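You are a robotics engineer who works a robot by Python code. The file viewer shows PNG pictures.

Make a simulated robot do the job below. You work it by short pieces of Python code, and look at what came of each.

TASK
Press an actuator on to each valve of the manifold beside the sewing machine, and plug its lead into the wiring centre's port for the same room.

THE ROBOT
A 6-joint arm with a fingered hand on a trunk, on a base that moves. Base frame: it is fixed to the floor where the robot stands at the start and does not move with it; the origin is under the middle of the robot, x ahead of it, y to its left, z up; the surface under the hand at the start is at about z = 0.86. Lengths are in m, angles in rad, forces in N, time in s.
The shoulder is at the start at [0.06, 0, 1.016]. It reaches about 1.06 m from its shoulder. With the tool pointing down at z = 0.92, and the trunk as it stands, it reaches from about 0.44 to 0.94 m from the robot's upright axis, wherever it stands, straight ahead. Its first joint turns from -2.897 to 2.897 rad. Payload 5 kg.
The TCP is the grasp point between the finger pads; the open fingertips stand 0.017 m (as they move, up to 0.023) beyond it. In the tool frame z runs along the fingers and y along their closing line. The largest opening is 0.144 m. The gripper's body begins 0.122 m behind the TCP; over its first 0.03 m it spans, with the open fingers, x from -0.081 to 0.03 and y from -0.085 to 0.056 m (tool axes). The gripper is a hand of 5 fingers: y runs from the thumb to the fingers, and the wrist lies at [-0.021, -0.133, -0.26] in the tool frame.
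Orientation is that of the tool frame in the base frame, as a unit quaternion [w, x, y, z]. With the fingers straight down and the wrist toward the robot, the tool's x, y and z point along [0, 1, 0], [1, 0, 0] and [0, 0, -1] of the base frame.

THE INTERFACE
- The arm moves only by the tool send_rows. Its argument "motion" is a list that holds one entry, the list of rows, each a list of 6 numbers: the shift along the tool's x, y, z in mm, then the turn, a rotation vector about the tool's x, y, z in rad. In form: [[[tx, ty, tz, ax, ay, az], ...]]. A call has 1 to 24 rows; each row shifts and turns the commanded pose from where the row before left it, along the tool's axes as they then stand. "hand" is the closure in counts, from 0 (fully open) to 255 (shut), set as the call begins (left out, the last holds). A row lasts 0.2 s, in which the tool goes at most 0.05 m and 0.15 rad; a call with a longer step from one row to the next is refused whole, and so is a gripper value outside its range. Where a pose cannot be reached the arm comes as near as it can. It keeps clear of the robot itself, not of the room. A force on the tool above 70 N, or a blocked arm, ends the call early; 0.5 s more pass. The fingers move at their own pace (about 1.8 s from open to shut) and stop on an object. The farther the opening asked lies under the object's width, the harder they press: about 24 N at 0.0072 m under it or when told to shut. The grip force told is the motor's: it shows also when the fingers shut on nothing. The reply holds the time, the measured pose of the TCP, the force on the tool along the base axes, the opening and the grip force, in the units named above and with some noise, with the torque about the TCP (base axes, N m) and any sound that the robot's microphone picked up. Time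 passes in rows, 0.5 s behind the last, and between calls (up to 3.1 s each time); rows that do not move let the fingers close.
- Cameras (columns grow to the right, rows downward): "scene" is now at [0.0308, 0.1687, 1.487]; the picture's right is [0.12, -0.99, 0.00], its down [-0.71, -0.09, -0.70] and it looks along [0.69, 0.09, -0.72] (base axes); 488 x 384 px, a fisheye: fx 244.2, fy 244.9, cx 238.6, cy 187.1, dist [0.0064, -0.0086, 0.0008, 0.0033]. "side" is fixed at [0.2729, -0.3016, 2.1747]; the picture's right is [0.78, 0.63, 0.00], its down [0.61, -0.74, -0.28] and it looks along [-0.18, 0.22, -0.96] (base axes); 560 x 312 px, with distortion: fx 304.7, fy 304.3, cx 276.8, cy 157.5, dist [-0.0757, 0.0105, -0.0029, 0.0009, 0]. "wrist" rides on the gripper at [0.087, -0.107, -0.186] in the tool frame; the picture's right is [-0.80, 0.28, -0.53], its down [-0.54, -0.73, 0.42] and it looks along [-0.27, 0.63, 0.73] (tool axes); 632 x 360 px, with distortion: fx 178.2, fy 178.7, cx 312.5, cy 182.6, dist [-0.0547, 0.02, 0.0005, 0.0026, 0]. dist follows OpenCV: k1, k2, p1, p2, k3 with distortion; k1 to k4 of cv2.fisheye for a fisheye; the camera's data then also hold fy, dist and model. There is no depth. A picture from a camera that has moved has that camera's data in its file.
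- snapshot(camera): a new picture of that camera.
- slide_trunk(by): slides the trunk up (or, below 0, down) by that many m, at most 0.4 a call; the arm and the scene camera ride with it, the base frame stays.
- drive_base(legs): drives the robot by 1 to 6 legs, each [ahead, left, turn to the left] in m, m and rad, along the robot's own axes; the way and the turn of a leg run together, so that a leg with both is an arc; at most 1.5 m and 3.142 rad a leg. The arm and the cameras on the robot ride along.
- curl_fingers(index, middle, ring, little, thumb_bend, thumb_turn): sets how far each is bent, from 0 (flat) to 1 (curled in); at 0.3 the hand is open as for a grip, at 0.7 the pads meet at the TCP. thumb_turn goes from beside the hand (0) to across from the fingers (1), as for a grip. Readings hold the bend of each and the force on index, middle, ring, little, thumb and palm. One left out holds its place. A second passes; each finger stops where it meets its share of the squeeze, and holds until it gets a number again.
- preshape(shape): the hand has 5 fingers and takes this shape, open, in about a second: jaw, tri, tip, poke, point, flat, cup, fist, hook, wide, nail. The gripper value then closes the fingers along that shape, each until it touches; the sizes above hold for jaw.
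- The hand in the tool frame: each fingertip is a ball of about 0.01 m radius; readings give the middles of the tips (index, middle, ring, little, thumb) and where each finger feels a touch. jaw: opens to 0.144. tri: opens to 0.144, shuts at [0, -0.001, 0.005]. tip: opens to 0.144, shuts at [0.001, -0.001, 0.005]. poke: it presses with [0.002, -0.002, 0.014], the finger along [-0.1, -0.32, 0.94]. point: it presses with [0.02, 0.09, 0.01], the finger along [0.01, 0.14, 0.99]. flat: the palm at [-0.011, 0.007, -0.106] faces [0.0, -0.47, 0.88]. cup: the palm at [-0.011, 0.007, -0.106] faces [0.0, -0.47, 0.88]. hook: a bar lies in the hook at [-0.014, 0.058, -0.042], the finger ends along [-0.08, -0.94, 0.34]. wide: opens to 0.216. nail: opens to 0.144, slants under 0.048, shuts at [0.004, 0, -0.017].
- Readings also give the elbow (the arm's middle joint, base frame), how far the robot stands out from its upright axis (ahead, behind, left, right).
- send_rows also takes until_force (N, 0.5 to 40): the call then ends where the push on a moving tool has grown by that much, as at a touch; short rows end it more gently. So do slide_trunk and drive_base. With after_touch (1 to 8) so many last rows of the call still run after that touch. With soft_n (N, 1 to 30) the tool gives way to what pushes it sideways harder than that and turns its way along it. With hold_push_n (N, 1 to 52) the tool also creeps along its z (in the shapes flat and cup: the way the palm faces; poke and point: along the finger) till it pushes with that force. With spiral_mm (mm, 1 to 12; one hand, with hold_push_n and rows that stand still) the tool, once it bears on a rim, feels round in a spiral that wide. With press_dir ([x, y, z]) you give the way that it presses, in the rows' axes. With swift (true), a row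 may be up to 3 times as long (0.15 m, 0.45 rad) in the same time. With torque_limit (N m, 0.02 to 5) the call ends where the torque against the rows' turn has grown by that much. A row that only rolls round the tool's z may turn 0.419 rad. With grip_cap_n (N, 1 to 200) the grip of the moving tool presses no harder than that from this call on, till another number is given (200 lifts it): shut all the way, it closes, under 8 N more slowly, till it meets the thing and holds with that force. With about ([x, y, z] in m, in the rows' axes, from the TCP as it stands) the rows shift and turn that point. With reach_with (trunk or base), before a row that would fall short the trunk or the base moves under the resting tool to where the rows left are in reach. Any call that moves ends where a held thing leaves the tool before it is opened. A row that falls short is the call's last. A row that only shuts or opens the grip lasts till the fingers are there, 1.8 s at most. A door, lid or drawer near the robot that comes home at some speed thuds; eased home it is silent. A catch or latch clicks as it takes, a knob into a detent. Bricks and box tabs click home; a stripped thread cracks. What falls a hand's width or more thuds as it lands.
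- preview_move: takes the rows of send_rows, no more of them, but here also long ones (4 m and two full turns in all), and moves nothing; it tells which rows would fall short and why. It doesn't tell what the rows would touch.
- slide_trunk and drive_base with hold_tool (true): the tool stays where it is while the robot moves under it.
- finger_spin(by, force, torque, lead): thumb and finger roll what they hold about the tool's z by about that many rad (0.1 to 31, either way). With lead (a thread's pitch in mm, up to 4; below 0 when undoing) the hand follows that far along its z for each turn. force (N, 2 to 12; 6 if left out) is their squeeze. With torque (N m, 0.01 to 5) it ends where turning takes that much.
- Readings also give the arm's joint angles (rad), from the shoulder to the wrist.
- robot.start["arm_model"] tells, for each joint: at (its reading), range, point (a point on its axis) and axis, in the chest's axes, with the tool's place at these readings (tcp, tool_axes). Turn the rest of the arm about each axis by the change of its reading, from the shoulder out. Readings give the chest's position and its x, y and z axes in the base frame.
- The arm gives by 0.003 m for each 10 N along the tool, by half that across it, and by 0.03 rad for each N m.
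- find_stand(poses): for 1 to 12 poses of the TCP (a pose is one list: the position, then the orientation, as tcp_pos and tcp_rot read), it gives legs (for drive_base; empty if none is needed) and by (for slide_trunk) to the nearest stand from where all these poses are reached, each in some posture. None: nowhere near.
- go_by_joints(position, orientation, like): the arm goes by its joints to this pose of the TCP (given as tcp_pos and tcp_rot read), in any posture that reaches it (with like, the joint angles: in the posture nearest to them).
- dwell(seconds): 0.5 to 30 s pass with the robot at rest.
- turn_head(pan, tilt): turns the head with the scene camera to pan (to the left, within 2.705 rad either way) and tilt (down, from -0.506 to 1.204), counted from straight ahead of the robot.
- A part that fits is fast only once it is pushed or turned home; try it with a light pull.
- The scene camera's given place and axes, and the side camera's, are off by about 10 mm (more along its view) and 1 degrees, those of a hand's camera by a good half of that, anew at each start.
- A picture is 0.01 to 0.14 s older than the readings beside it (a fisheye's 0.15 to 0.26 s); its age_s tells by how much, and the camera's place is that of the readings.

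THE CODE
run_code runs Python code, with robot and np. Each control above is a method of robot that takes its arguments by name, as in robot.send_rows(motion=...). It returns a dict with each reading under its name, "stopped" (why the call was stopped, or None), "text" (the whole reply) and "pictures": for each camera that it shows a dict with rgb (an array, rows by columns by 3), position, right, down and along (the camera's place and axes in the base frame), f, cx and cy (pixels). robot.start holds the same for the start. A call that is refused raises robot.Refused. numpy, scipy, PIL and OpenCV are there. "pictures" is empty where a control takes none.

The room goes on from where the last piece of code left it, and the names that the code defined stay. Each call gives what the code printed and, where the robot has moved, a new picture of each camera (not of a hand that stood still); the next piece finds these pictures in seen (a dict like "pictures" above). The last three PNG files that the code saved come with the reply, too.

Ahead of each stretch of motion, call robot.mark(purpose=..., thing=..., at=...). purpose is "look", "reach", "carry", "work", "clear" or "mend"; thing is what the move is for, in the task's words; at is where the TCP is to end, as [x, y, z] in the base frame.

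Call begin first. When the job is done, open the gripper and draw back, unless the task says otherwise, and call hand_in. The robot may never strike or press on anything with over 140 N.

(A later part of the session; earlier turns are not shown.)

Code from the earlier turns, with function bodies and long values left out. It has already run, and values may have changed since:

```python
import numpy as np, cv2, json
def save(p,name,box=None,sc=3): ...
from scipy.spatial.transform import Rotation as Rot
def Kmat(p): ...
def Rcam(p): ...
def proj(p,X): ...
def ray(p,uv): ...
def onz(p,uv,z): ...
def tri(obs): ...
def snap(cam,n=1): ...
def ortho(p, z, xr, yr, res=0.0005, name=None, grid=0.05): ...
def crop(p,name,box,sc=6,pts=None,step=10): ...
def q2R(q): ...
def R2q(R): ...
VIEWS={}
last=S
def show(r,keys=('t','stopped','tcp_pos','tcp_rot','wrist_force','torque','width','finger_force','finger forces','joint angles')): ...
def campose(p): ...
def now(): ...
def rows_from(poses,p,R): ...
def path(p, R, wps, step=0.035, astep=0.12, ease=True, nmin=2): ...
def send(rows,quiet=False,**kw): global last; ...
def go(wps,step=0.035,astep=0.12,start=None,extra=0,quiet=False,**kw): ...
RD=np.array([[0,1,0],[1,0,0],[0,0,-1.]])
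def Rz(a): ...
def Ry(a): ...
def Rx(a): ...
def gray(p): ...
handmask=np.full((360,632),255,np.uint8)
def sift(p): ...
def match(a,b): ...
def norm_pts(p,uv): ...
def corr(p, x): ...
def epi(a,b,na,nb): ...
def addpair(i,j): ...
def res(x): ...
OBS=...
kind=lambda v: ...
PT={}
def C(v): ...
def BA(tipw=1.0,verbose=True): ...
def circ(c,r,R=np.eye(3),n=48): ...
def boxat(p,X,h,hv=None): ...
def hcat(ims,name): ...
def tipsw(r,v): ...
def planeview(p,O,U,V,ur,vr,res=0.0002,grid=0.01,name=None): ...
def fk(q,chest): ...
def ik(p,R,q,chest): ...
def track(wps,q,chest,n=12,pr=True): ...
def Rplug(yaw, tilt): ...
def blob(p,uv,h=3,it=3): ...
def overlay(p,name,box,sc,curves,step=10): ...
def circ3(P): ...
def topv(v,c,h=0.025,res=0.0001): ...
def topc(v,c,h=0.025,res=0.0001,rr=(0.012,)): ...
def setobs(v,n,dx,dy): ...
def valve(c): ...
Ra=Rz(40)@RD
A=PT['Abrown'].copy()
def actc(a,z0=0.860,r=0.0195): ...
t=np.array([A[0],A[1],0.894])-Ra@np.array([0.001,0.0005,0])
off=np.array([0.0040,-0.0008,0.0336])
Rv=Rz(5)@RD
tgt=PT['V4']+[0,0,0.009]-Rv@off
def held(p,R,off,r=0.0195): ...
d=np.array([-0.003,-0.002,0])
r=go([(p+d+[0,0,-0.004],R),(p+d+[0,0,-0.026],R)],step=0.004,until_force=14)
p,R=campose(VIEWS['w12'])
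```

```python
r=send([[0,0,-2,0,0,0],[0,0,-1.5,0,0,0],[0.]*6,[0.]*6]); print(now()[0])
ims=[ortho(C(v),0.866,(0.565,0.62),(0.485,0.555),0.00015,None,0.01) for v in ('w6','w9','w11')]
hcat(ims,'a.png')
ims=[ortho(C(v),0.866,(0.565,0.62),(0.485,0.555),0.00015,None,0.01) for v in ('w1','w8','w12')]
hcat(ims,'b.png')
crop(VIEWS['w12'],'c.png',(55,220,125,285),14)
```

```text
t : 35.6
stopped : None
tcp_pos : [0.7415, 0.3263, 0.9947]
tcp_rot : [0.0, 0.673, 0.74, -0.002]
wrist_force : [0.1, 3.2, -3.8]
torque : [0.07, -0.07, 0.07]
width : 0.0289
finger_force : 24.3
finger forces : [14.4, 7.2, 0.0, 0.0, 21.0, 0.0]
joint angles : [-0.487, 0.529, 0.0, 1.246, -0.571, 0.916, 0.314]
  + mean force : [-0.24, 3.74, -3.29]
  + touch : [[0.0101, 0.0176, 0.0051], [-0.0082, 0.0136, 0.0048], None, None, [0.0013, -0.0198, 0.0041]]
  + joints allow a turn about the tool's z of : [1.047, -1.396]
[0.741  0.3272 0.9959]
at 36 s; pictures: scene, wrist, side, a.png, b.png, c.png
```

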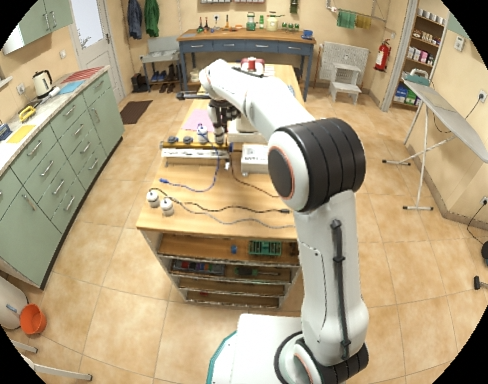

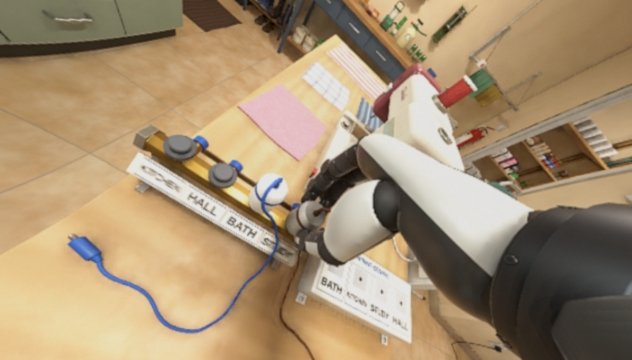

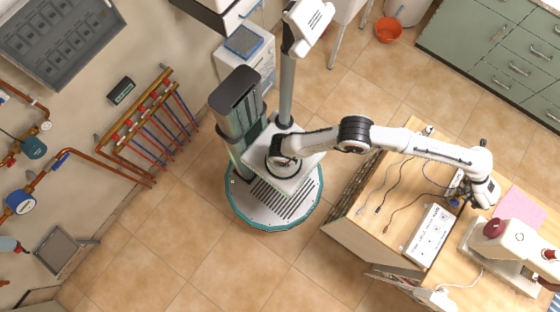

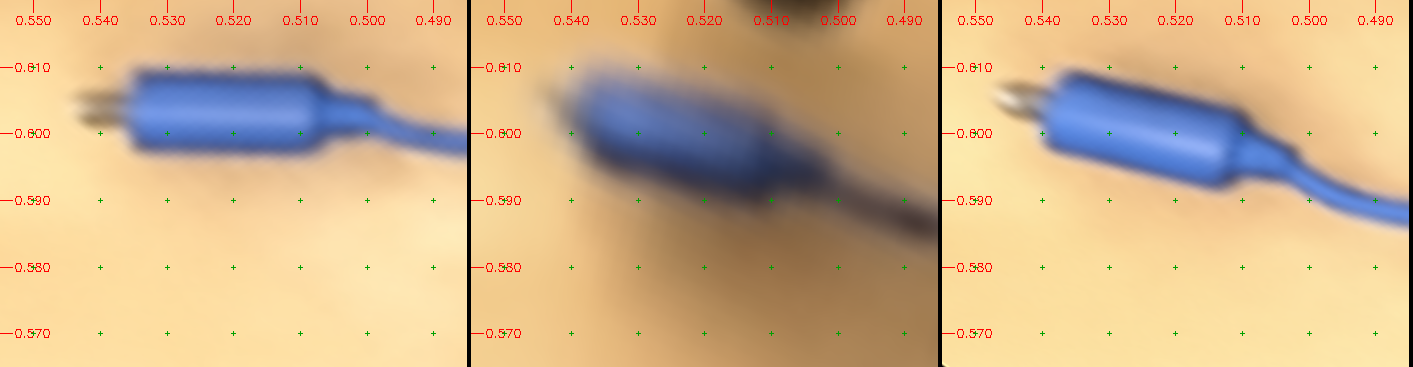

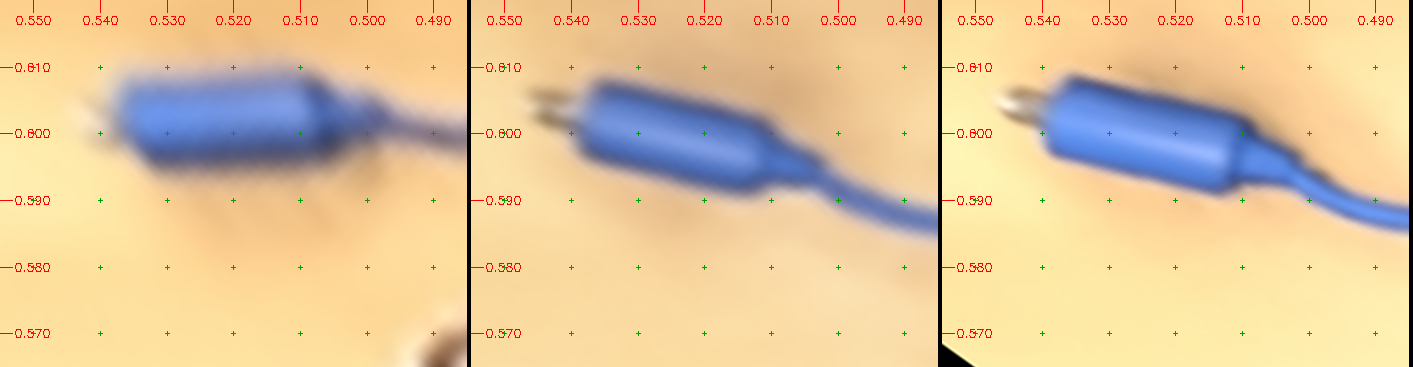

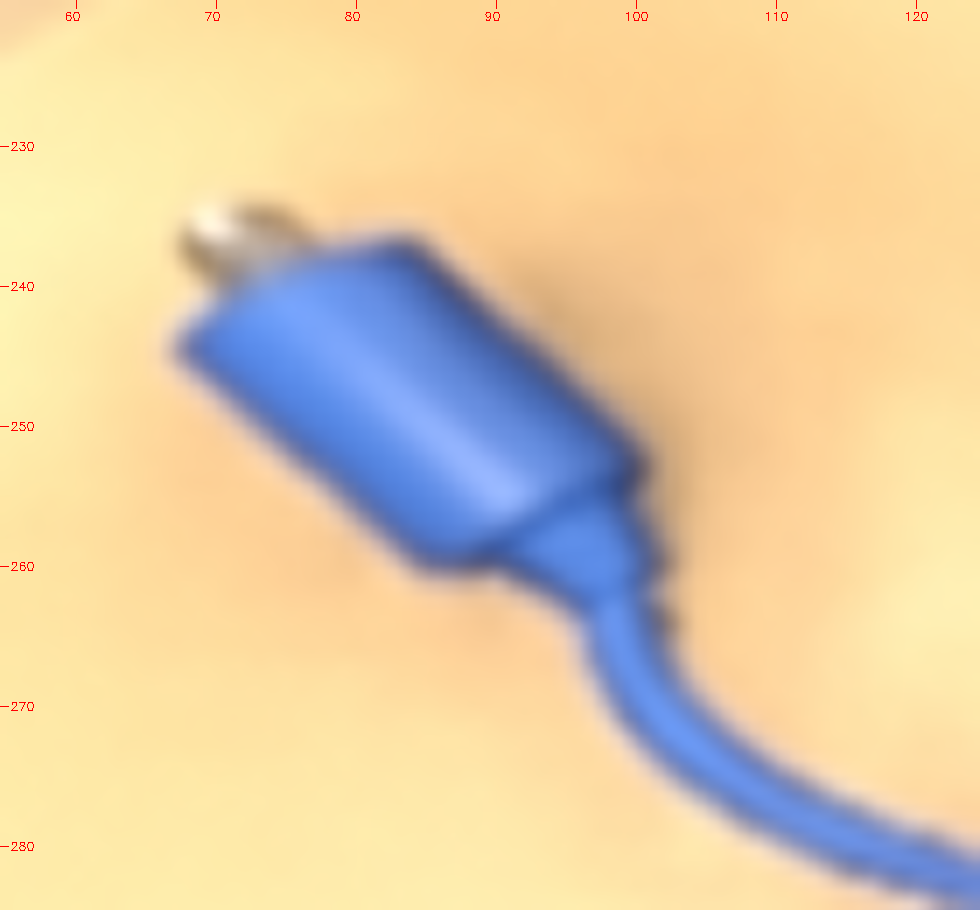

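```python
chest=np.array(last['chest position']); q=np.array(last['joint angles'])
for yi in (45,65,85):
    print('blue, insertion yaw',yi)
    track([((0.74,0.33,1.07),Rv),((0.62,0.46,1.02),Rplug(-5,-20)),((0.60,0.523,0.92),Rplug(-13.5,-38)),((0.60,0.523,0.872),Rplug(-13.5,-38)),((0.59,0.50,0.97),Rplug(-10,-35)),((0.60,0.35,1.03),Rplug(yi/2,5)),((0.72,0.215,0.99),Rplug(yi,52)),((0.739,0.21,0.935),Rplug(yi,52))],q,chest)
for yi in (-30,-50,-70):
    print('others, insertion yaw',yi)
    track([((0.6,0.2,1.05),RD),((0.53,0.08,0.93),Rplug(0,48)),((0.53,0.08,0.872),Rplug(0,48)),((0.55,0.1,0.97),Rplug(0,45)),((0.64,0.12,1.0),Rplug(yi/2,0)),((0.73,0.15,0.98),Rplug(yi,-42)),((0.742,0.15,0.935),Rplug(yi,-42))],q,chest)
```

```text
blue, insertion yaw 45
[0.74 0.33 1.07] [-0.5   0.53  1.07 -0.6   1.13  0.2 ] sv 0.075 min 0.075 err 0.0000 
[0.62 0.46 1.02] [-0.72  0.32  1.55 -0.61  0.73  0.99] sv 0.081 min 0.078 err 0.0000 
[0.6   0.523 0.92 ] [-0.8   0.41  1.8  -1.39  0.33  2.36] sv 0.033 min 0.033 err 0.0000 
[0.6   0.523 0.872] [-0.8   0.49  1.82 -1.74  0.32  2.73] sv 0.031 min 0.031 err 0.0000 
[0.59 0.5  0.97] [-0.77  0.3   1.8  -0.92  0.35  1.77] sv 0.038 min 0.030 err 0.0000 
[0.6  0.35 1.03] [-0.62  0.19  1.63 -0.54  0.84  0.16] sv 0.093 min 0.042 err 0.0000 
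[0.72  0.215 0.99 ] [-0.54  0.26  1.86 -1.64  0.56  0.51] sv 0.056 min 0.056 err 0.0000 
[0.739 0.21  0.935] [-0.51  0.37  1.86 -1.86  0.54  0.76] sv 0.053 min 0.053 err 0.0000 
blue, insertion yaw 65
[0.74 0.33 1.07] [-0.5   0.53  1.07 -0.6   1.13  0.2 ] sv 0.075 min 0.075 err 0.0000 
[0.62 0.46 1.02] [-0.72  0.32  1.55 -0.61  0.73  0.99] sv 0.081 min 0.078 err 0.0000 
[0.6   0.523 0.92 ] [-0.8   0.41  1.8  -1.39  0.33  2.36] sv 0.033 min 0.033 err 0.0000 
[0.6   0.523 0.872] [-0.8   0.49  1.82 -1.74  0.32  2.73] sv 0.031 min 0.031 err 0.0000 
[0.59 0.5  0.97] [-0.77  0.3   1.8  -0.92  0.35  1.77] sv 0.038 min 0.030 err 0.0000 
[0.6  0.35 1.03] [-0.58  0.18  1.64 -0.33  0.78 -0.15] sv 0.089 min 0.040 err 0.0000 
[0.72  0.215 0.99 ] [-0.39  0.17  1.98 -2.47  0.09  1.33] sv 0.010 min 0.010 err 0.0000 
[0.739 0.21  0.935] [-0.36  0.29  1.97 -3.02  0.21  1.81] sv 0.024 min 0.011 err 0.0000 LIMIT
blue, insertion yaw 85
[0.74 0.33 1.07] [-0.5   0.53  1.07 -0.6   1.13  0.2 ] sv 0.075 min 0.075 err 0.0000 
[0.62 0.46 1.02] [-0.72  0.32  1.55 -0.61  0.73  0.99] sv 0.081 min 0.078 err 0.0000 
[0.6   0.523 0.92 ] [-0.8   0.41  1.8  -1.39  0.33  2.36] sv 0.033 min 0.033 err 0.0000 
[0.6   0.523 0.872] [-0.8   0.49  1.82 -1.74  0.32  2.73] sv 0.031 min 0.031 err 0.0000 
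[0.59 0.5  0.97] [-0.77  0.3   1.8  -0.92  0.35  1.77] sv 0.038 min 0.030 err 0.0000 
[0.6  0.35 1.03] [-0.53  0.19  1.64 -0.11  0.78 -0.49] sv 0.090 min 0.038 err 0.0000 
[0.72  0.215 0.99 ] [-0.21  0.18  1.97  1.48  0.46 -3.09] sv 0.046 min 0.034 err 0.0000 LIMIT
[0.739 0.21  0.935] [-0.19  0.3   1.96  1.71  0.5  -3.37] sv 0.049 min 0.046 err 0.0000 LIMIT
others, insertion yaw -30
[0.6  0.2  1.05] [-0.41 -0.01  1.82 -0.59  0.88  0.37] sv 0.094 min 0.087 err 0.0000 
[0.53 0.08 0.93] [-0.65  0.14  2.15 -1.57  1.32  0.72] sv 0.131 min 0.096 err 0.0000 
[0.53  0.08  0.872] [-0.65  0.26  2.18 -1.62  1.26  0.89] sv 0.126 min 0.126 err 0.0000 
[0.55 0.1  0.97] [-0.65  0.12  2.03 -1.49  1.33  0.6 ] sv 0.128 min 0.127 err 0.0000 
[0.64 0.12 1.  ] [-0.29  0.08  1.85 -0.72  0.83  0.64] sv 0.090 min 0.090 err 0.0000 
[0.73 0.15 0.98] [-0.11  0.18  1.99  1.04  0.1  -0.16] sv 0.010 min 0.010 err 0.0000 
[0.742 0.15  0.935] [-0.11  0.27  1.99  2.18  0.11 -1.31] sv 0.011 min 0.009 err 0.0000 
others, insertion yaw -50
[0.6  0.2  1.05] [-0.41 -0.01  1.82 -0.59  0.88  0.37] sv 0.094 min 0.087 err 0.0000 
[0.53 0.08 0.93] [-0.65  0.14  2.15 -1.57  1.32  0.72] sv 0.131 min 0.096 err 0.0000 
[0.53  0.08  0.872] [-0.65  0.26  2.18 -1.62  1.26  0.89] sv 0.126 min 0.126 err 0.0000 
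[0.55 0.1  0.97] [-0.65  0.12  2.03 -1.49  1.33  0.6 ] sv 0.128 min 0.127 err 0.0000 
[0.64 0.12 1.  ] [-0.33  0.11  1.81 -0.86  0.96  0.85] sv 0.101 min 0.101 err 0.0000 
[0.73 0.15 0.98] [-0.29  0.16  2.01 -1.45  0.41  2.48] sv 0.041 min 0.041 err 0.0000 
[0.742 0.15  0.935] [-0.28  0.26  2.01 -1.72  0.39  2.77] sv 0.039 min 0.039 err 0.0000 
others, insertion yaw -70
[0.6  0.2  1.05] [-0.41 -0.01  1.82 -0.59  0.88  0.37] sv 0.094 min 0.087 err 0.0000 
[0.53 0.08 0.93] [-0.65  0.14  2.15 -1.57  1.32  0.72] sv 0.131 min 0.096 err 0.0000 
[0.53  0.08  0.872] [-0.65  0.26  2.18 -1.62  1.26  0.89] sv 0.126 min 0.126 err 0.0000 
[0.55 0.1  0.97] [-0.65  0.12  2.03 -1.49  1.33  0.6 ] sv 0.128 min 0.127 err 0.0000 
[0.64 0.12 1.  ] [-0.37  0.15  1.76 -0.97  1.11  1.  ] sv 0.108 min 0.108 err 0.0000 
[0.73 0.15 0.98] [-0.44  0.25  1.89 -1.45  0.89  2.52] sv 0.087 min 0.087 err 0.0000 
[0.742 0.15  0.935] [-0.43  0.34  1.89 -1.54  0.85  2.66] sv 0.083 min 0.083 err 0.0000
at 36 s; pictures: none, as the robot has not moved
```

```python
def seed(p,R,ch):
    az=np.arctan2(p[1],p[0]-0.06); return ik(np.array(p),R,np.array([-az,0.3,0,1.4,-0.5,1.2,0.3]),ch)[0]
for dz in (-0.15,-0.22,-0.3):
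  ch=chest+[0,0,dz]
  for yi in (90,110):
    print('blue dz',dz,'insertion yaw',yi); q0=seed((0.60,0.50,0.95),Rplug(-13.5,-38),ch)
    track([((0.60,0.523,0.872),Rplug(-13.5,-38)),((0.59,0.50,0.97),Rplug(-10,-35)),((0.60,0.35,1.03),Rplug(yi/2,5)),((0.72,0.215,0.99),Rplug(yi,52)),((0.739,0.21,0.935),Rplug(yi,52))],q0,ch)
  for yi in (-20,-50):
    print('others dz',dz,'insertion yaw',yi); q0=seed((0.53,0.08,0.93),Rplug(0,48),ch)
    track([((0.53,0.08,0.872),Rplug(0,48)),((0.64,0.12,1.0),Rplug(yi/2,0)),((0.73,0.15,0.98),Rplug(yi,-42)),((0.742,0.15,0.935),Rplug(yi,-42))],q0,ch)
```

```text
blue dz -0.15 insertion yaw 90
[0.6   0.523 0.872] [-0.8   0.29  1.7  -0.88  0.46  1.75] sv 0.050 min 0.050 err 0.0000 
[0.59 0.5  0.97] [-0.77  0.19  1.57 -0.58  0.69  1.22] sv 0.074 min 0.051 err 0.0000 
[0.6  0.35 1.03] [-0.52  0.2   1.25 -0.24  1.23 -0.65] sv 0.089 min 0.076 err 0.0000 
[0.72  0.215 0.99 ] [-0.17  0.07  1.71  0.79  0.73 -2.52] sv 0.073 min 0.071 err 0.0000 
[0.739 0.21  0.935] [-0.15  0.15  1.75  0.96  0.67 -2.7 ] sv 0.067 min 0.067 err 0.0000 
blue dz -0.15 insertion yaw 110
[0.6   0.523 0.872] [-0.8   0.29  1.7  -0.88  0.46  1.75] sv 0.050 min 0.050 err 0.0000 
[0.59 0.5  0.97] [-0.77  0.19  1.57 -0.58  0.69  1.22] sv 0.074 min 0.051 err 0.0000 
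[0.6  0.35 1.03] [-0.48  0.23  1.22 -0.11  1.28 -0.91] sv 0.087 min 0.075 err 0.0000 
[0.72  0.215 0.99 ] [-0.04  0.22  1.54  0.74  1.23 -2.95] sv 0.103 min 0.090 err 0.0000 
[0.739 0.21  0.935] [-0.03  0.29  1.57  0.82  1.18 -3.06] sv 0.103 min 0.103 err 0.0000 LIMIT
others dz -0.15 insertion yaw -20
[0.53  0.08  0.872] [-0.66  0.01  2.05 -1.52  1.43  0.45] sv 0.134 min 0.132 err 0.0000 
[0.64 0.12 1.  ] [-0.27  0.03  1.53 -0.63  1.18  0.21] sv 0.103 min 0.103 err 0.0000 
[0.73 0.15 0.98] [-0.03  0.09  1.71  0.44  0.59  0.09] sv 0.063 min 0.063 err 0.0000 
[0.742 0.15  0.935] [-0.03  0.15  1.75  0.58  0.5  -0.02] sv 0.053 min 0.053 err 0.0000 
others dz -0.15 insertion yaw -50
[0.53  0.08  0.872] [-0.66  0.01  2.05 -1.52  1.43  0.45] sv 0.134 min 0.132 err 0.0000 
[0.64 0.12 1.  ] [-0.33  0.08  1.48 -0.86  1.34  0.5 ] sv 0.100 min 0.100 err 0.0000 
[0.73 0.15 0.98] [-0.29  0.03  1.78 -0.86  0.64  1.71] sv 0.066 min 0.066 err 0.0000 
[0.742 0.15  0.935] [-0.28  0.09  1.83 -0.96  0.55  1.86] sv 0.057 min 0.057 err 0.0000 
blue dz -0.22 insertion yaw 90
[0.6   0.523 0.872] [-0.8   0.24  1.58 -0.72  0.61  1.49] sv 0.066 min 0.066 err 0.0000 
[0.59 0.5  0.97] [-0.77  0.19  1.4  -0.56  0.87  1.07] sv 0.087 min 0.067 err 0.0000 
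[0.6  0.35 1.03] [-0.52  0.28  0.97 -0.33  1.48 -0.72] sv 0.069 min 0.069 err 0.0000 
[0.72  0.215 0.99 ] [-0.17  0.07  1.55  0.59  0.85 -2.34] sv 0.082 min 0.074 err 0.0000 
[0.739 0.21  0.935] [-0.16  0.12  1.62  0.74  0.77 -2.48] sv 0.076 min 0.076 err 0.0000 
blue dz -0.22 insertion yaw 110
[0.6   0.523 0.872] [-0.8   0.24  1.58 -0.72  0.61  1.49] sv 0.066 min 0.066 err 0.0000 
[0.59 0.5  0.97] [-0.77  0.19  1.4  -0.56  0.87  1.07] sv 0.087 min 0.067 err 0.0000 
[0.6  0.35 1.03] [-0.48  0.31  0.93 -0.22  1.53 -0.95] sv 0.066 min 0.066 err 0.0000 
[0.72  0.215 0.99 ] [-0.04  0.22  1.37  0.63  1.33 -2.82] sv 0.097 min 0.072 err 0.0000 
[0.739 0.21  0.935] [-0.03  0.27  1.43  0.7   1.27 -2.92] sv 0.100 min 0.098 err 0.0000 
others dz -0.22 insertion yaw -20
[0.53  0.08  0.872] [-0.66 -0.05  1.93 -1.51  1.54  0.25] sv 0.131 min 0.127 err 0.0000 
[0.64 0.12 1.  ] [-0.27  0.07  1.31 -0.68  1.39  0.08] sv 0.091 min 0.091 err 0.0000 
[0.73 0.15 0.98] [-0.03  0.08  1.55  0.26  0.76  0.2 ] sv 0.080 min 0.080 err 0.0000 
[0.742 0.15  0.935] [-0.03  0.12  1.62  0.36  0.65  0.14] sv 0.070 min 0.070 err 0.0000 
others dz -0.22 insertion yaw -50
[0.53  0.08  0.872] [-0.66 -0.05  1.93 -1.51  1.54  0.25] sv 0.131 min 0.127 err 0.0000 
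[0.64 0.12 1.  ] [-0.33  0.12  1.26 -0.9   1.54  0.34] sv 0.087 min 0.087 err 0.0000 
[0.73 0.15 0.98] [-0.29  0.02  1.63 -0.77  0.8   1.49] sv 0.080 min 0.080 err 0.0000 
[0.742 0.15  0.935] [-0.28  0.05  1.69 -0.81  0.7   1.61] sv 0.072 min 0.072 err 0.0000 
blue dz -0.3 insertion yaw 90
[0.6   0.523 0.872] [-0.8   0.23  1.41 -0.64  0.81  1.27] sv 0.082 min 0.082 err 0.0000 
[0.59 0.5  0.97] [-0.77  0.23  1.14 -0.58  1.12  0.91] sv 0.079 min 0.079 err 0.0000 
[0.6  0.35 1.03] [-0.52  0.62  0.21 -0.6   2.06 -0.95] sv 0.000 min 0.000 err 0.0021 
[0.72  0.215 0.99 ] [-0.17  1.3  -0.9  -0.24  2.17 -2.11] sv 0.123 min 0.028 err 0.0000 LIMIT
[0.739 0.21  0.935] [-0.16  1.44 -1.01 -0.21  2.13 -2.11] sv 0.131 min 0.124 err 0.0000 LIMIT
blue dz -0.3 insertion yaw 110
[0.6   0.523 0.872] [-0.8   0.23  1.41 -0.64  0.81  1.27] sv 0.082 min 0.082 err 0.0000 
[0.59 0.5  0.97] [-0.77  0.23  1.14 -0.58  1.12  0.91] sv 0.079 min 0.079 err 0.0000 
[0.6  0.35 1.03] [-0.48  0.58  0.29 -0.45  2.02 -1.09] sv 0.012 min 0.009 err 0.0112 
[0.72  0.215 0.99 ] [-0.04  0.27  1.1   0.5   1.49 -2.69] sv 0.082 min 0.017 err 0.0000 
[0.739 0.21  0.935] [-0.03  0.29  1.22  0.58  1.4  -2.78] sv 0.089 min 0.083 err 0.0000 
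others dz -0.3 insertion yaw -20
[0.53  0.08  0.872] [-0.66 -0.08  1.77 -1.52  1.67  0.02] sv 0.124 min 0.117 err 0.0000 
[0.64 0.12 1.  ] [-0.27  0.18  0.97 -0.77  1.68 -0.1 ] sv 0.067 min 0.067 err 0.0000 
[0.73 0.15 0.98] [-0.03  0.11  1.32  0.11  0.98  0.26] sv 0.090 min 0.069 err 0.0000 
[0.742 0.15  0.935] [-0.03  0.12  1.42  0.19  0.86  0.23] sv 0.088 min 0.088 err 0.0000 
others dz -0.3 insertion yaw -50
[0.53  0.08  0.872] [-0.66 -0.08  1.77 -1.52  1.67  0.02] sv 0.124 min 0.117 err 0.0000 
[0.64 0.12 1.  ] [-0.34  0.24  0.9  -1.01  1.84  0.1 ] sv 0.060 min 0.060 err 0.0000 
[0.73 0.15 0.98] [-0.29  0.05  1.4  -0.73  1.01  1.29] sv 0.090 min 0.064 err 0.0000 
[0.742 0.15  0.935] [-0.28  0.06  1.5  -0.74  0.89  1.39] sv 0.086 min 0.086 err 0.0000
at 36 s; pictures: none, as the robot has not moved
```

```python
robot.mark(purpose='clear',thing='actuator on the STUDY valve',at=[0.735,0.332,1.075])
p,R=now()
rows=[[0,0,2,0,0,0],[0.]*6]+path(p,R,[(p+[0,0,0.03],R),(p+[-0.006,0.004,0.08],R)],0.03)
r=send(rows,hand=146,quiet=True); print(r['stopped'],r['wrist_force'],r.get('heard'))
VIEWS['w13']=snap('wrist',4)
G=np.array([0.5995,0.5235,0.8675]); Rg=Rplug(-13.5,-38); TIPC=np.array([0.0005,-0.0005,0.005])
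robot.mark(purpose='reach',thing='plug of the blue lead',at=[float(a) for a in G-Rg@TIPC])
r=robot.preshape(shape='tip'); print(r['fingertips'],r['bend'])
hov=G-Rg@TIPC+[0,0,0.05]
r=go([((0.66,0.43,1.095),Rplug(-5,-18)),(hov+[0,0,0.17],Rg)],hand=195,step=0.032,quiet=True); print(r['stopped'],r['tcp_pos'])
VIEWS['w14']=snap('wrist',4)
r=robot.slide_trunk(by=-0.17); last=r; show(r); print(r['fingertips'],r['bend'],r['chest position'])
VIEWS['w15']=snap('wrist',4); p,R=campose(VIEWS['w15']); print(p,hov,Rot.from_matrix(Rg.T@R).as_rotvec())
def plugc(c,d):
    d=np.array(d,float);d/=np.linalg.norm(d); a=np.cross(d,[0.3,0.5,0.81]);a/=np.linalg.norm(a); M=np.stack([a,np.cross(d,a),d],1); c=np.array(c)
    return [circ(c+0.014*d,0.006,M),circ(c-0.014*d,0.006,M),circ(c+0.0225*d,0.0025,M),np.array([c-0.022*d,c+0.0225*d])]
overlay(C('w15'),'a.png',(260,165,370,265),10,plugc([0.5997,0.5245,0.866],[0.233,0.972,0])+tipsw(r,VIEWS['w15']))
```

```text
None [0.1, 0.1, -0.4] None
[[-0.0003, 0.0738, 0.006], [-0.013, -0.0047, -0.0612], [-0.0356, -0.0098, -0.0791], [-0.0516, -0.0113, -0.0877], [0.0, -0.0823, 0.0021]] [0.33, 0.9, 0.95, 0.96, 0.34, 0.98]
None [0.5969, 0.5212, 1.0914]
t : 43.4
stopped : None
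tcp_pos : [0.5981, 0.5214, 0.9224]
tcp_rot : [-0.204, 0.743, 0.585, 0.252]
wrist_force : [-0.2, -0.4, -0.3]
torque : [0.01, 0.01, 0.01]
width : 0.0323
finger_force : 0.1
finger forces : [0.0, 0.0, 0.0, 0.1, 0.0, 0.0]
joint angles : [-0.799, 0.236, 0.0, 1.592, -0.705, 0.611, 1.473]
[[0.0005, 0.0267, 0.0063], [-0.0118, -0.0047, -0.0675], [-0.0358, -0.0099, -0.0788], [-0.0518, -0.0127, -0.0877], [0.0, -0.0281, 0.005]] [0.6, 0.93, 0.95, 0.96, 0.61, 1.0] [0.0015, 0.0013, 0.8479]
[0.5969 0.5204 0.923 ] [0.5992 0.52   0.9211] [ 0.007  -0.002   0.0038]
at 43 s; pictures: scene, wrist, side, a.png
```

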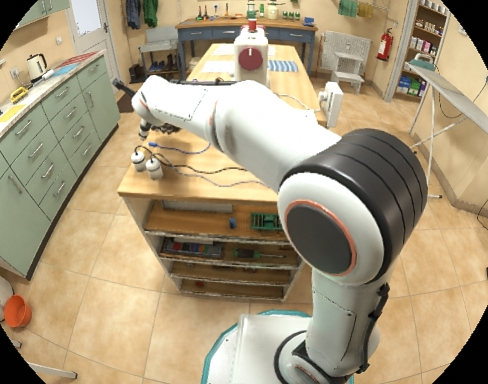

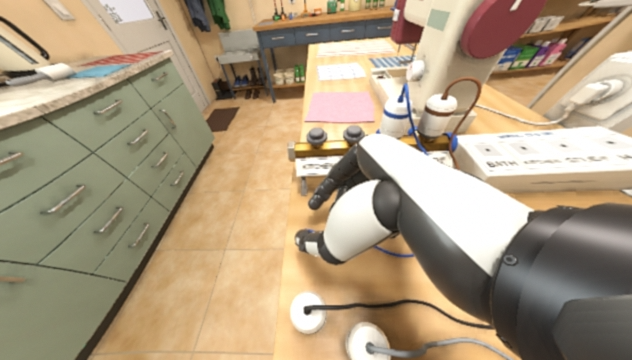

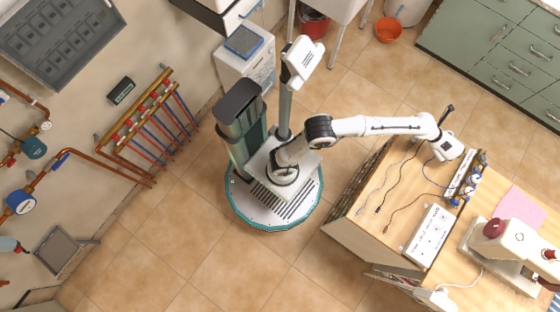

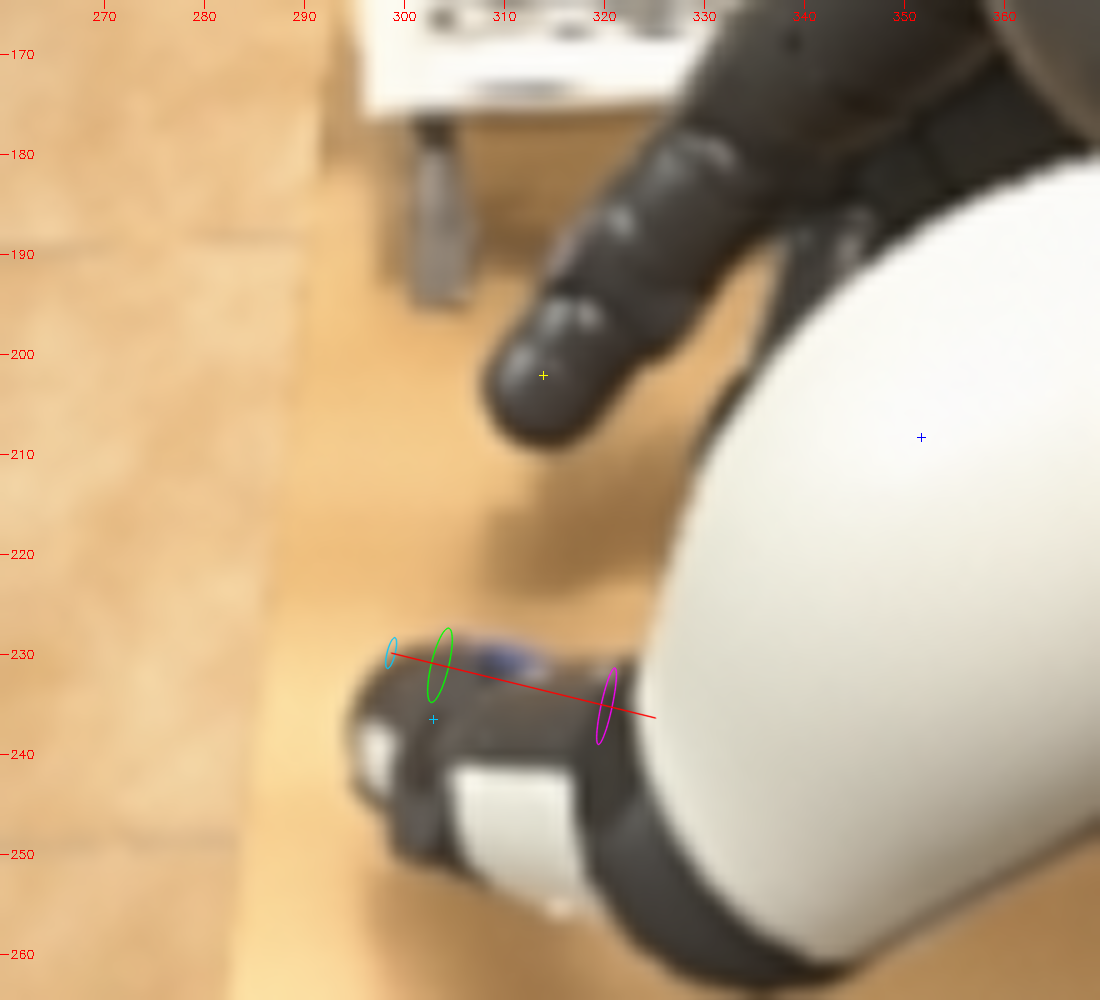

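```python
allp=[PT[n][None] for n in PT]
overlay(C('w15'),'a.png',(280,110,380,185),13,allp)
overlay(C('w15'),'b.png',(280,285,400,360),11,allp)
overlay(C('w15'),'c.png',(440,115,632,210),8,allp)
for v in ('w13','w14','w15','w8','w9','w12'):
  for n in ('P1','P2','P3','P4'):
    g=proj(C(v),PT[n])[0]
    if 5<g[0]<625 and 5<g[1]<354 and handmask[int(g[1]),int(g[0])]: print(v,n,g,blob(VIEWS[v],g,3))
```

```text
w13 P3 [353.7062 288.0705] (354.46, 287.94)
w13 P4 [371.3139 297.9268] (372.05, 298.01)
w15 P1 [488.6713 149.1105] (487.27, 149.57)
w15 P2 [524.7764 147.1783] (523.24, 147.73)
w15 P3 [564.7603 144.7552] (563.07, 145.27)
w15 P4 [612.4675 141.4505] (610.09, 142.12)
w8 P2 [354.9432 298.1127] (354.6, 298.28)
w8 P3 [372.919  310.1832] (372.6, 310.51)
w8 P4 [389.8551 321.5871] (389.55, 321.91)
w9 P1 [424.7544 299.6655] (425.16, 300.02)
w9 P2 [441.6053 328.8049] (442.25, 329.61)
w12 P2 [360.2781 278.9751] (360.29, 278.74)
w12 P3 [381.4301 291.444 ] (381.6, 291.36)
w12 P4 [400.8036 302.8713] (400.9, 302.79)
at 43 s; pictures: a.png, b.png, c.png
```

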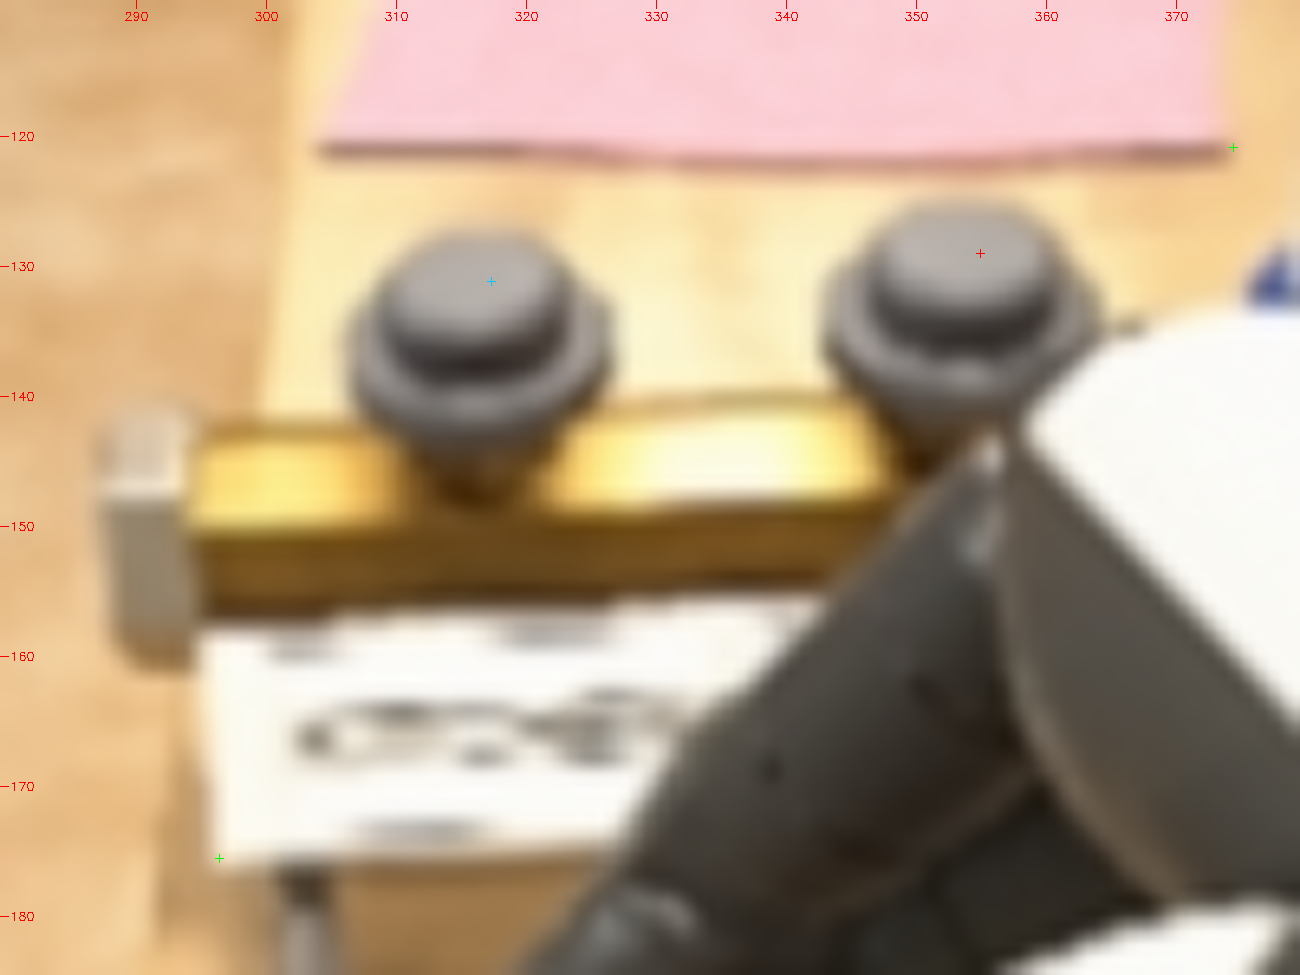

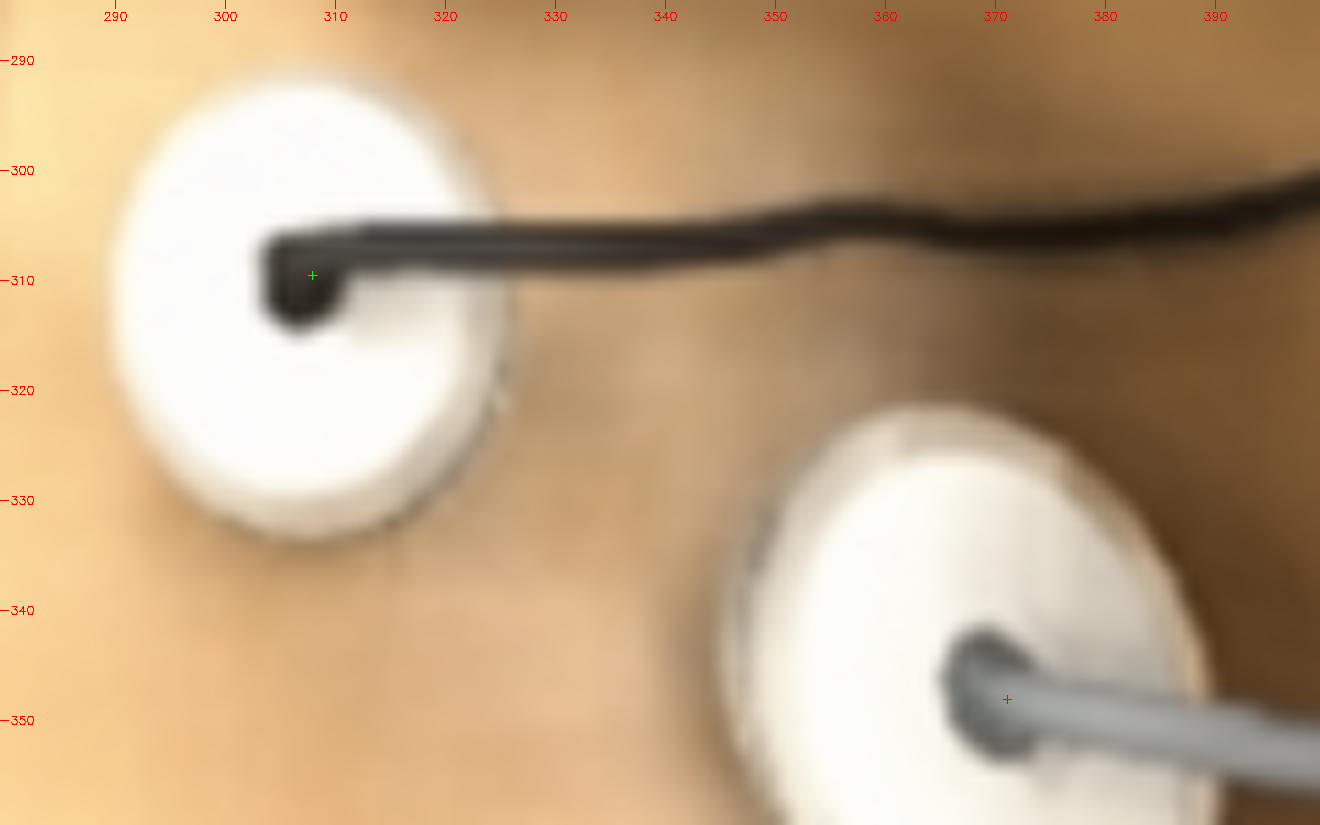

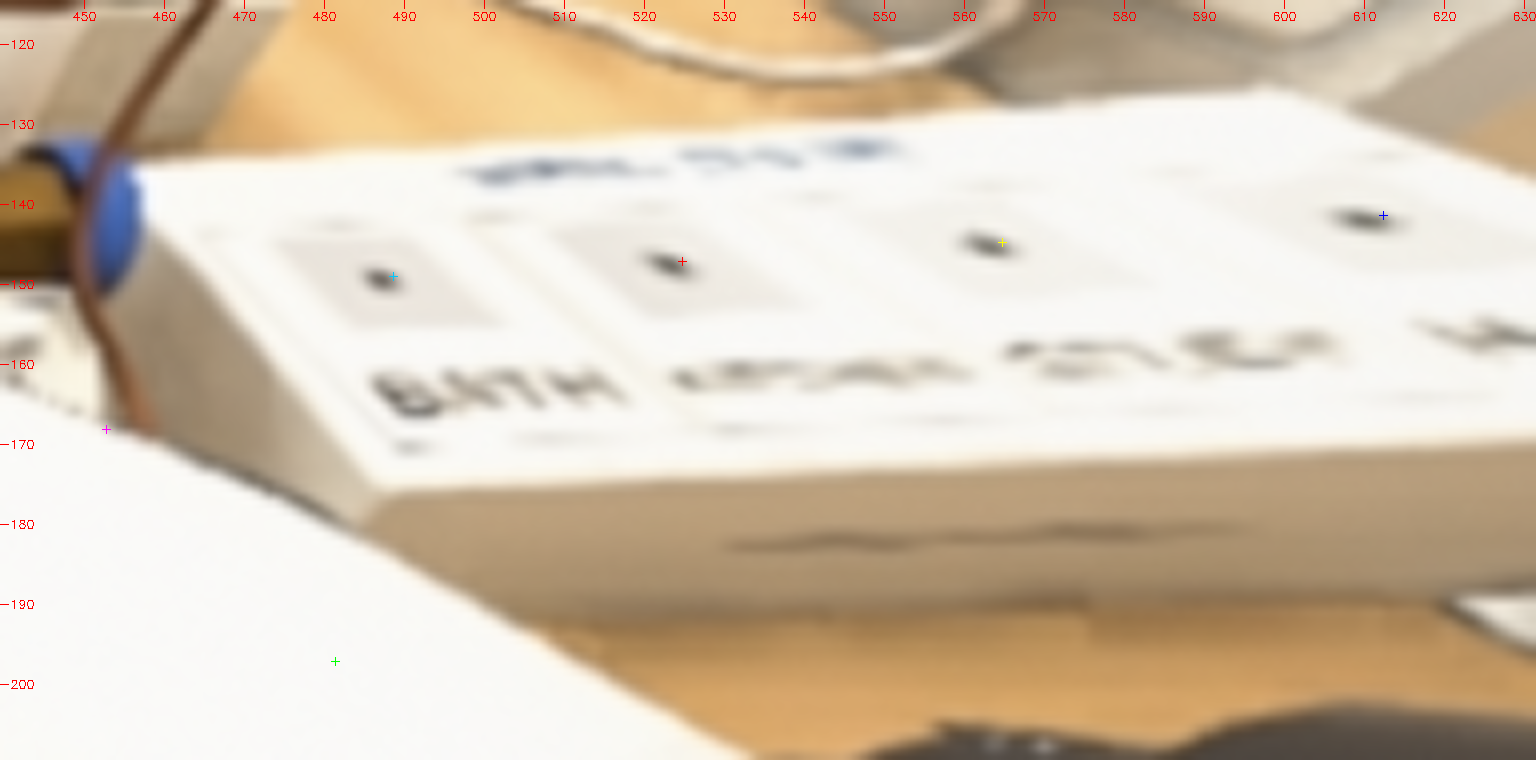

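```python
def addports(v,ns=('P1','P2','P3','P4'),h=3):
    for n in ns:
        g=proj(C(v),PT[n])[0]; OBS.setdefault(v,{})[n]=blob(VIEWS[v],g,h)
addports('w15',h=5); addports('w13',('P3','P4')); addports('w8',('P2','P3','P4')); addports('w9',('P1','P2')); addports('w12',('P2','P3','P4'))
OBS['w15'].update({'V1':(316.1,131.4),'V2':(353.8,129.2),'Lnl':(295.9,176.5),'Ablack':(306.7,310.4),'Agrey':(369.9,347.7)})
OBS['w9'].update({'Ablack':(251.2,196.5),'Agrey':(248.7,244.8),'Abrown':(295.2,224.3)})
BA(0.5)
ims=[ortho(C(v),0.866,(0.575,0.62),(0.495,0.555),0.00015,None,0.01) for v in ('w12','w13','w14')]
hcat(ims,'a.png')
```

```text
w2 rms 0.35 {'Tr': (0.7, 0.4), 'Ablue': (0.6, 0.2)}
w1 rms 0.2 {}
w0 rms 0.38 {'Lnl': (-0.2, 0.9), 'Tl': (0.2, 1.0)}
sd0 rms 0.19 {}
sc1 rms 0.24 {}
w4 rms 0.25 {}
w3 rms 0.29 {}
w5 rms 0.21 {}
w6 rms 0.14 {}
w15 rms 0.26 {'Lnl': (-0.2, -0.7)}
w13 rms 0.54 {'P3': (-0.8, 0.2), 'P4': (-0.7, -0.0)}
w8 rms 0.25 {}
w9 rms 0.44 {'P2': (-0.7, -0.7), 'Agrey': (0.6, -0.2)}
w12 rms 0.15 {}
tip w2 [-0.2058 -0.8924]
tip w2 [ 0.3737 -1.2767]
tip w0 [-0.3902  0.5545]
tip w0 [-0.3103  0.1186]
{'w': array([ 0.0112,  0.0045, -0.0071,  0.0043, -0.0014, -0.0143]), 'sd': array([ 0.0016,  0.0018, -0.0099,  0.    , -0.0032, -0.0012]), 'sc': array([ 0.0137,  0.0153, -0.0065,  0.0114,  0.0077, -0.0115])} [0.0006 0.0005 0.0004 0.0003 0.0003 0.0003]
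Ablack [0.4929 0.5197 0.9126] [0.3 0.4 0.9]
Ablue [0.6204 0.0815 0.9125] [0.6 0.4 0.9]
Abrown [0.5412 0.4582 0.9126] [0.6 0.4 0.9]
Agrey [0.4667 0.4592 0.9125] [0.2 0.3 0.9]
Cnl [0.3965 0.5596 0.855 ] [0.7 0.9 2. ]
Cnr [ 0.4237 -0.0288  0.855 ] [1.  1.7 2. ]
Lnl [0.6842 0.5527 0.9122] [0.4 0.4 0.6]
Lnr [0.6965 0.2895 0.9122] [0.4 0.3 0.6]
P1 [0.7396 0.2108 0.9158] [0.3 0.2 0.5]
P2 [0.7424 0.1509 0.9158] [0.3 0.3 0.5]
P3 [0.7453 0.0911 0.9158] [0.3 0.4 0.5]
P4 [0.748  0.0311 0.9158] [0.3 0.5 0.5]
Tl [0.6718 0.2275 0.8633] [0.3 0.2 0.7]
Tr [0.6825 0.0095 0.8634] [0.5 0.6 0.7]
V1 [0.7322 0.5152 0.9679] [0.5 0.4 0.5]
V2 [0.7346 0.4535 0.968 ] [0.5 0.3 0.5]
V3 [0.7377 0.3926 0.968 ] [0.6 0.5 0.5]
V4 [0.741  0.3312 0.968 ] [0.7 0.4 0.5]
pink [0.9355 0.3692 0.8624] [2.  0.9 1.4]
at 43 s; pictures: a.png
```

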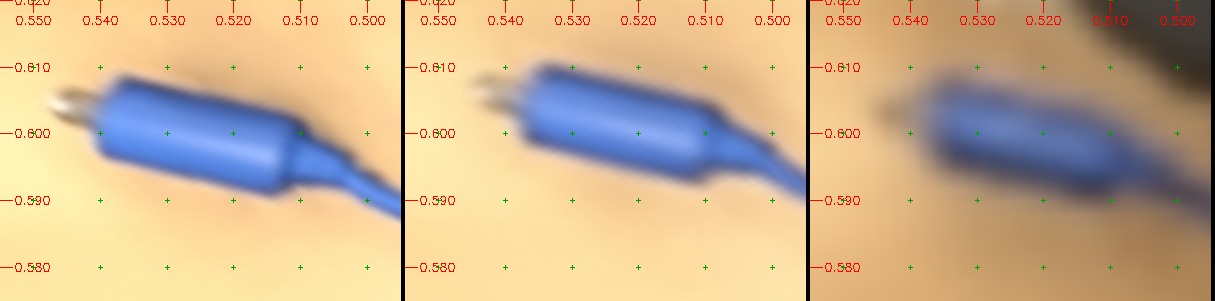

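```python
G=np.array([0.5995,0.5228,0.8675]); t=G-Rg@TIPC
r=go([(t+[0,0,0.014],Rg)],step=0.02,quiet=True); print(r['wrist_force'],now()[0],t)
VIEWS['w16']=snap('wrist',4)
r=go([(t+[0,0,-0.003],Rg)],step=0.003,until_force=2.5)
VIEWS['w17']=snap('wrist',4); p,R=campose(VIEWS['w17']); print(p,Rot.from_matrix(Rg.T@R).as_rotvec(),[x[0] for x in tipsw(r,VIEWS['w17'])])
hcat([overlay(C(v),None,(280,185,340,250),12,plugc([0.5998,0.5238,0.867],[0.233,0.972,0])+tipsw(r,VIEWS[v])) for v in ('w16','w17')],'a.png')
```

```text
[0.0, 0.2, -0.4] [0.598  0.5199 0.8846] [0.5992 0.5193 0.8711]
t : 45.9
stopped : stopped in row 5: the force on the tool changed by as much as was asked; the commanded pose now lies on the row's line, as far along as the tool got
tcp_pos : [0.5998, 0.5194, 0.8781]
tcp_rot : [-0.201, 0.742, 0.587, 0.253]
wrist_force : [0.2, 0.0, 1.0]
torque : [0.02, 0.0, -0.02]
width : 0.0326
finger_force : 0.0
finger forces : [0.0, 0.0, 0.0, 0.1, 1.0, 0.1]
joint angles : [-0.796, 0.264, 0.0, 1.667, -0.794, 0.508, 1.625]
  + touch : [None, None, None, None, [-0.0082, -0.0299, 0.0166]]
  + joints allow a turn about the tool's z of : [1.571, -3.142]
  + stopped in row 5 : the force on the tool changed by as much as was asked; the commanded pose now lies on the row's line, as far along as the tool got
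[0.5996 0.5199 0.8799] [ 0.0019 -0.0035  0.0006] [array([0.6266, 0.5178, 0.8752]), array([0.5833, 0.4717, 0.926 ]), array([0.5722, 0.4477, 0.9202]), array([0.5653, 0.4307, 0.9175]), array([0.5728, 0.5293, 0.8774])]
at 46 s; pictures: scene, wrist, side, a.png
```

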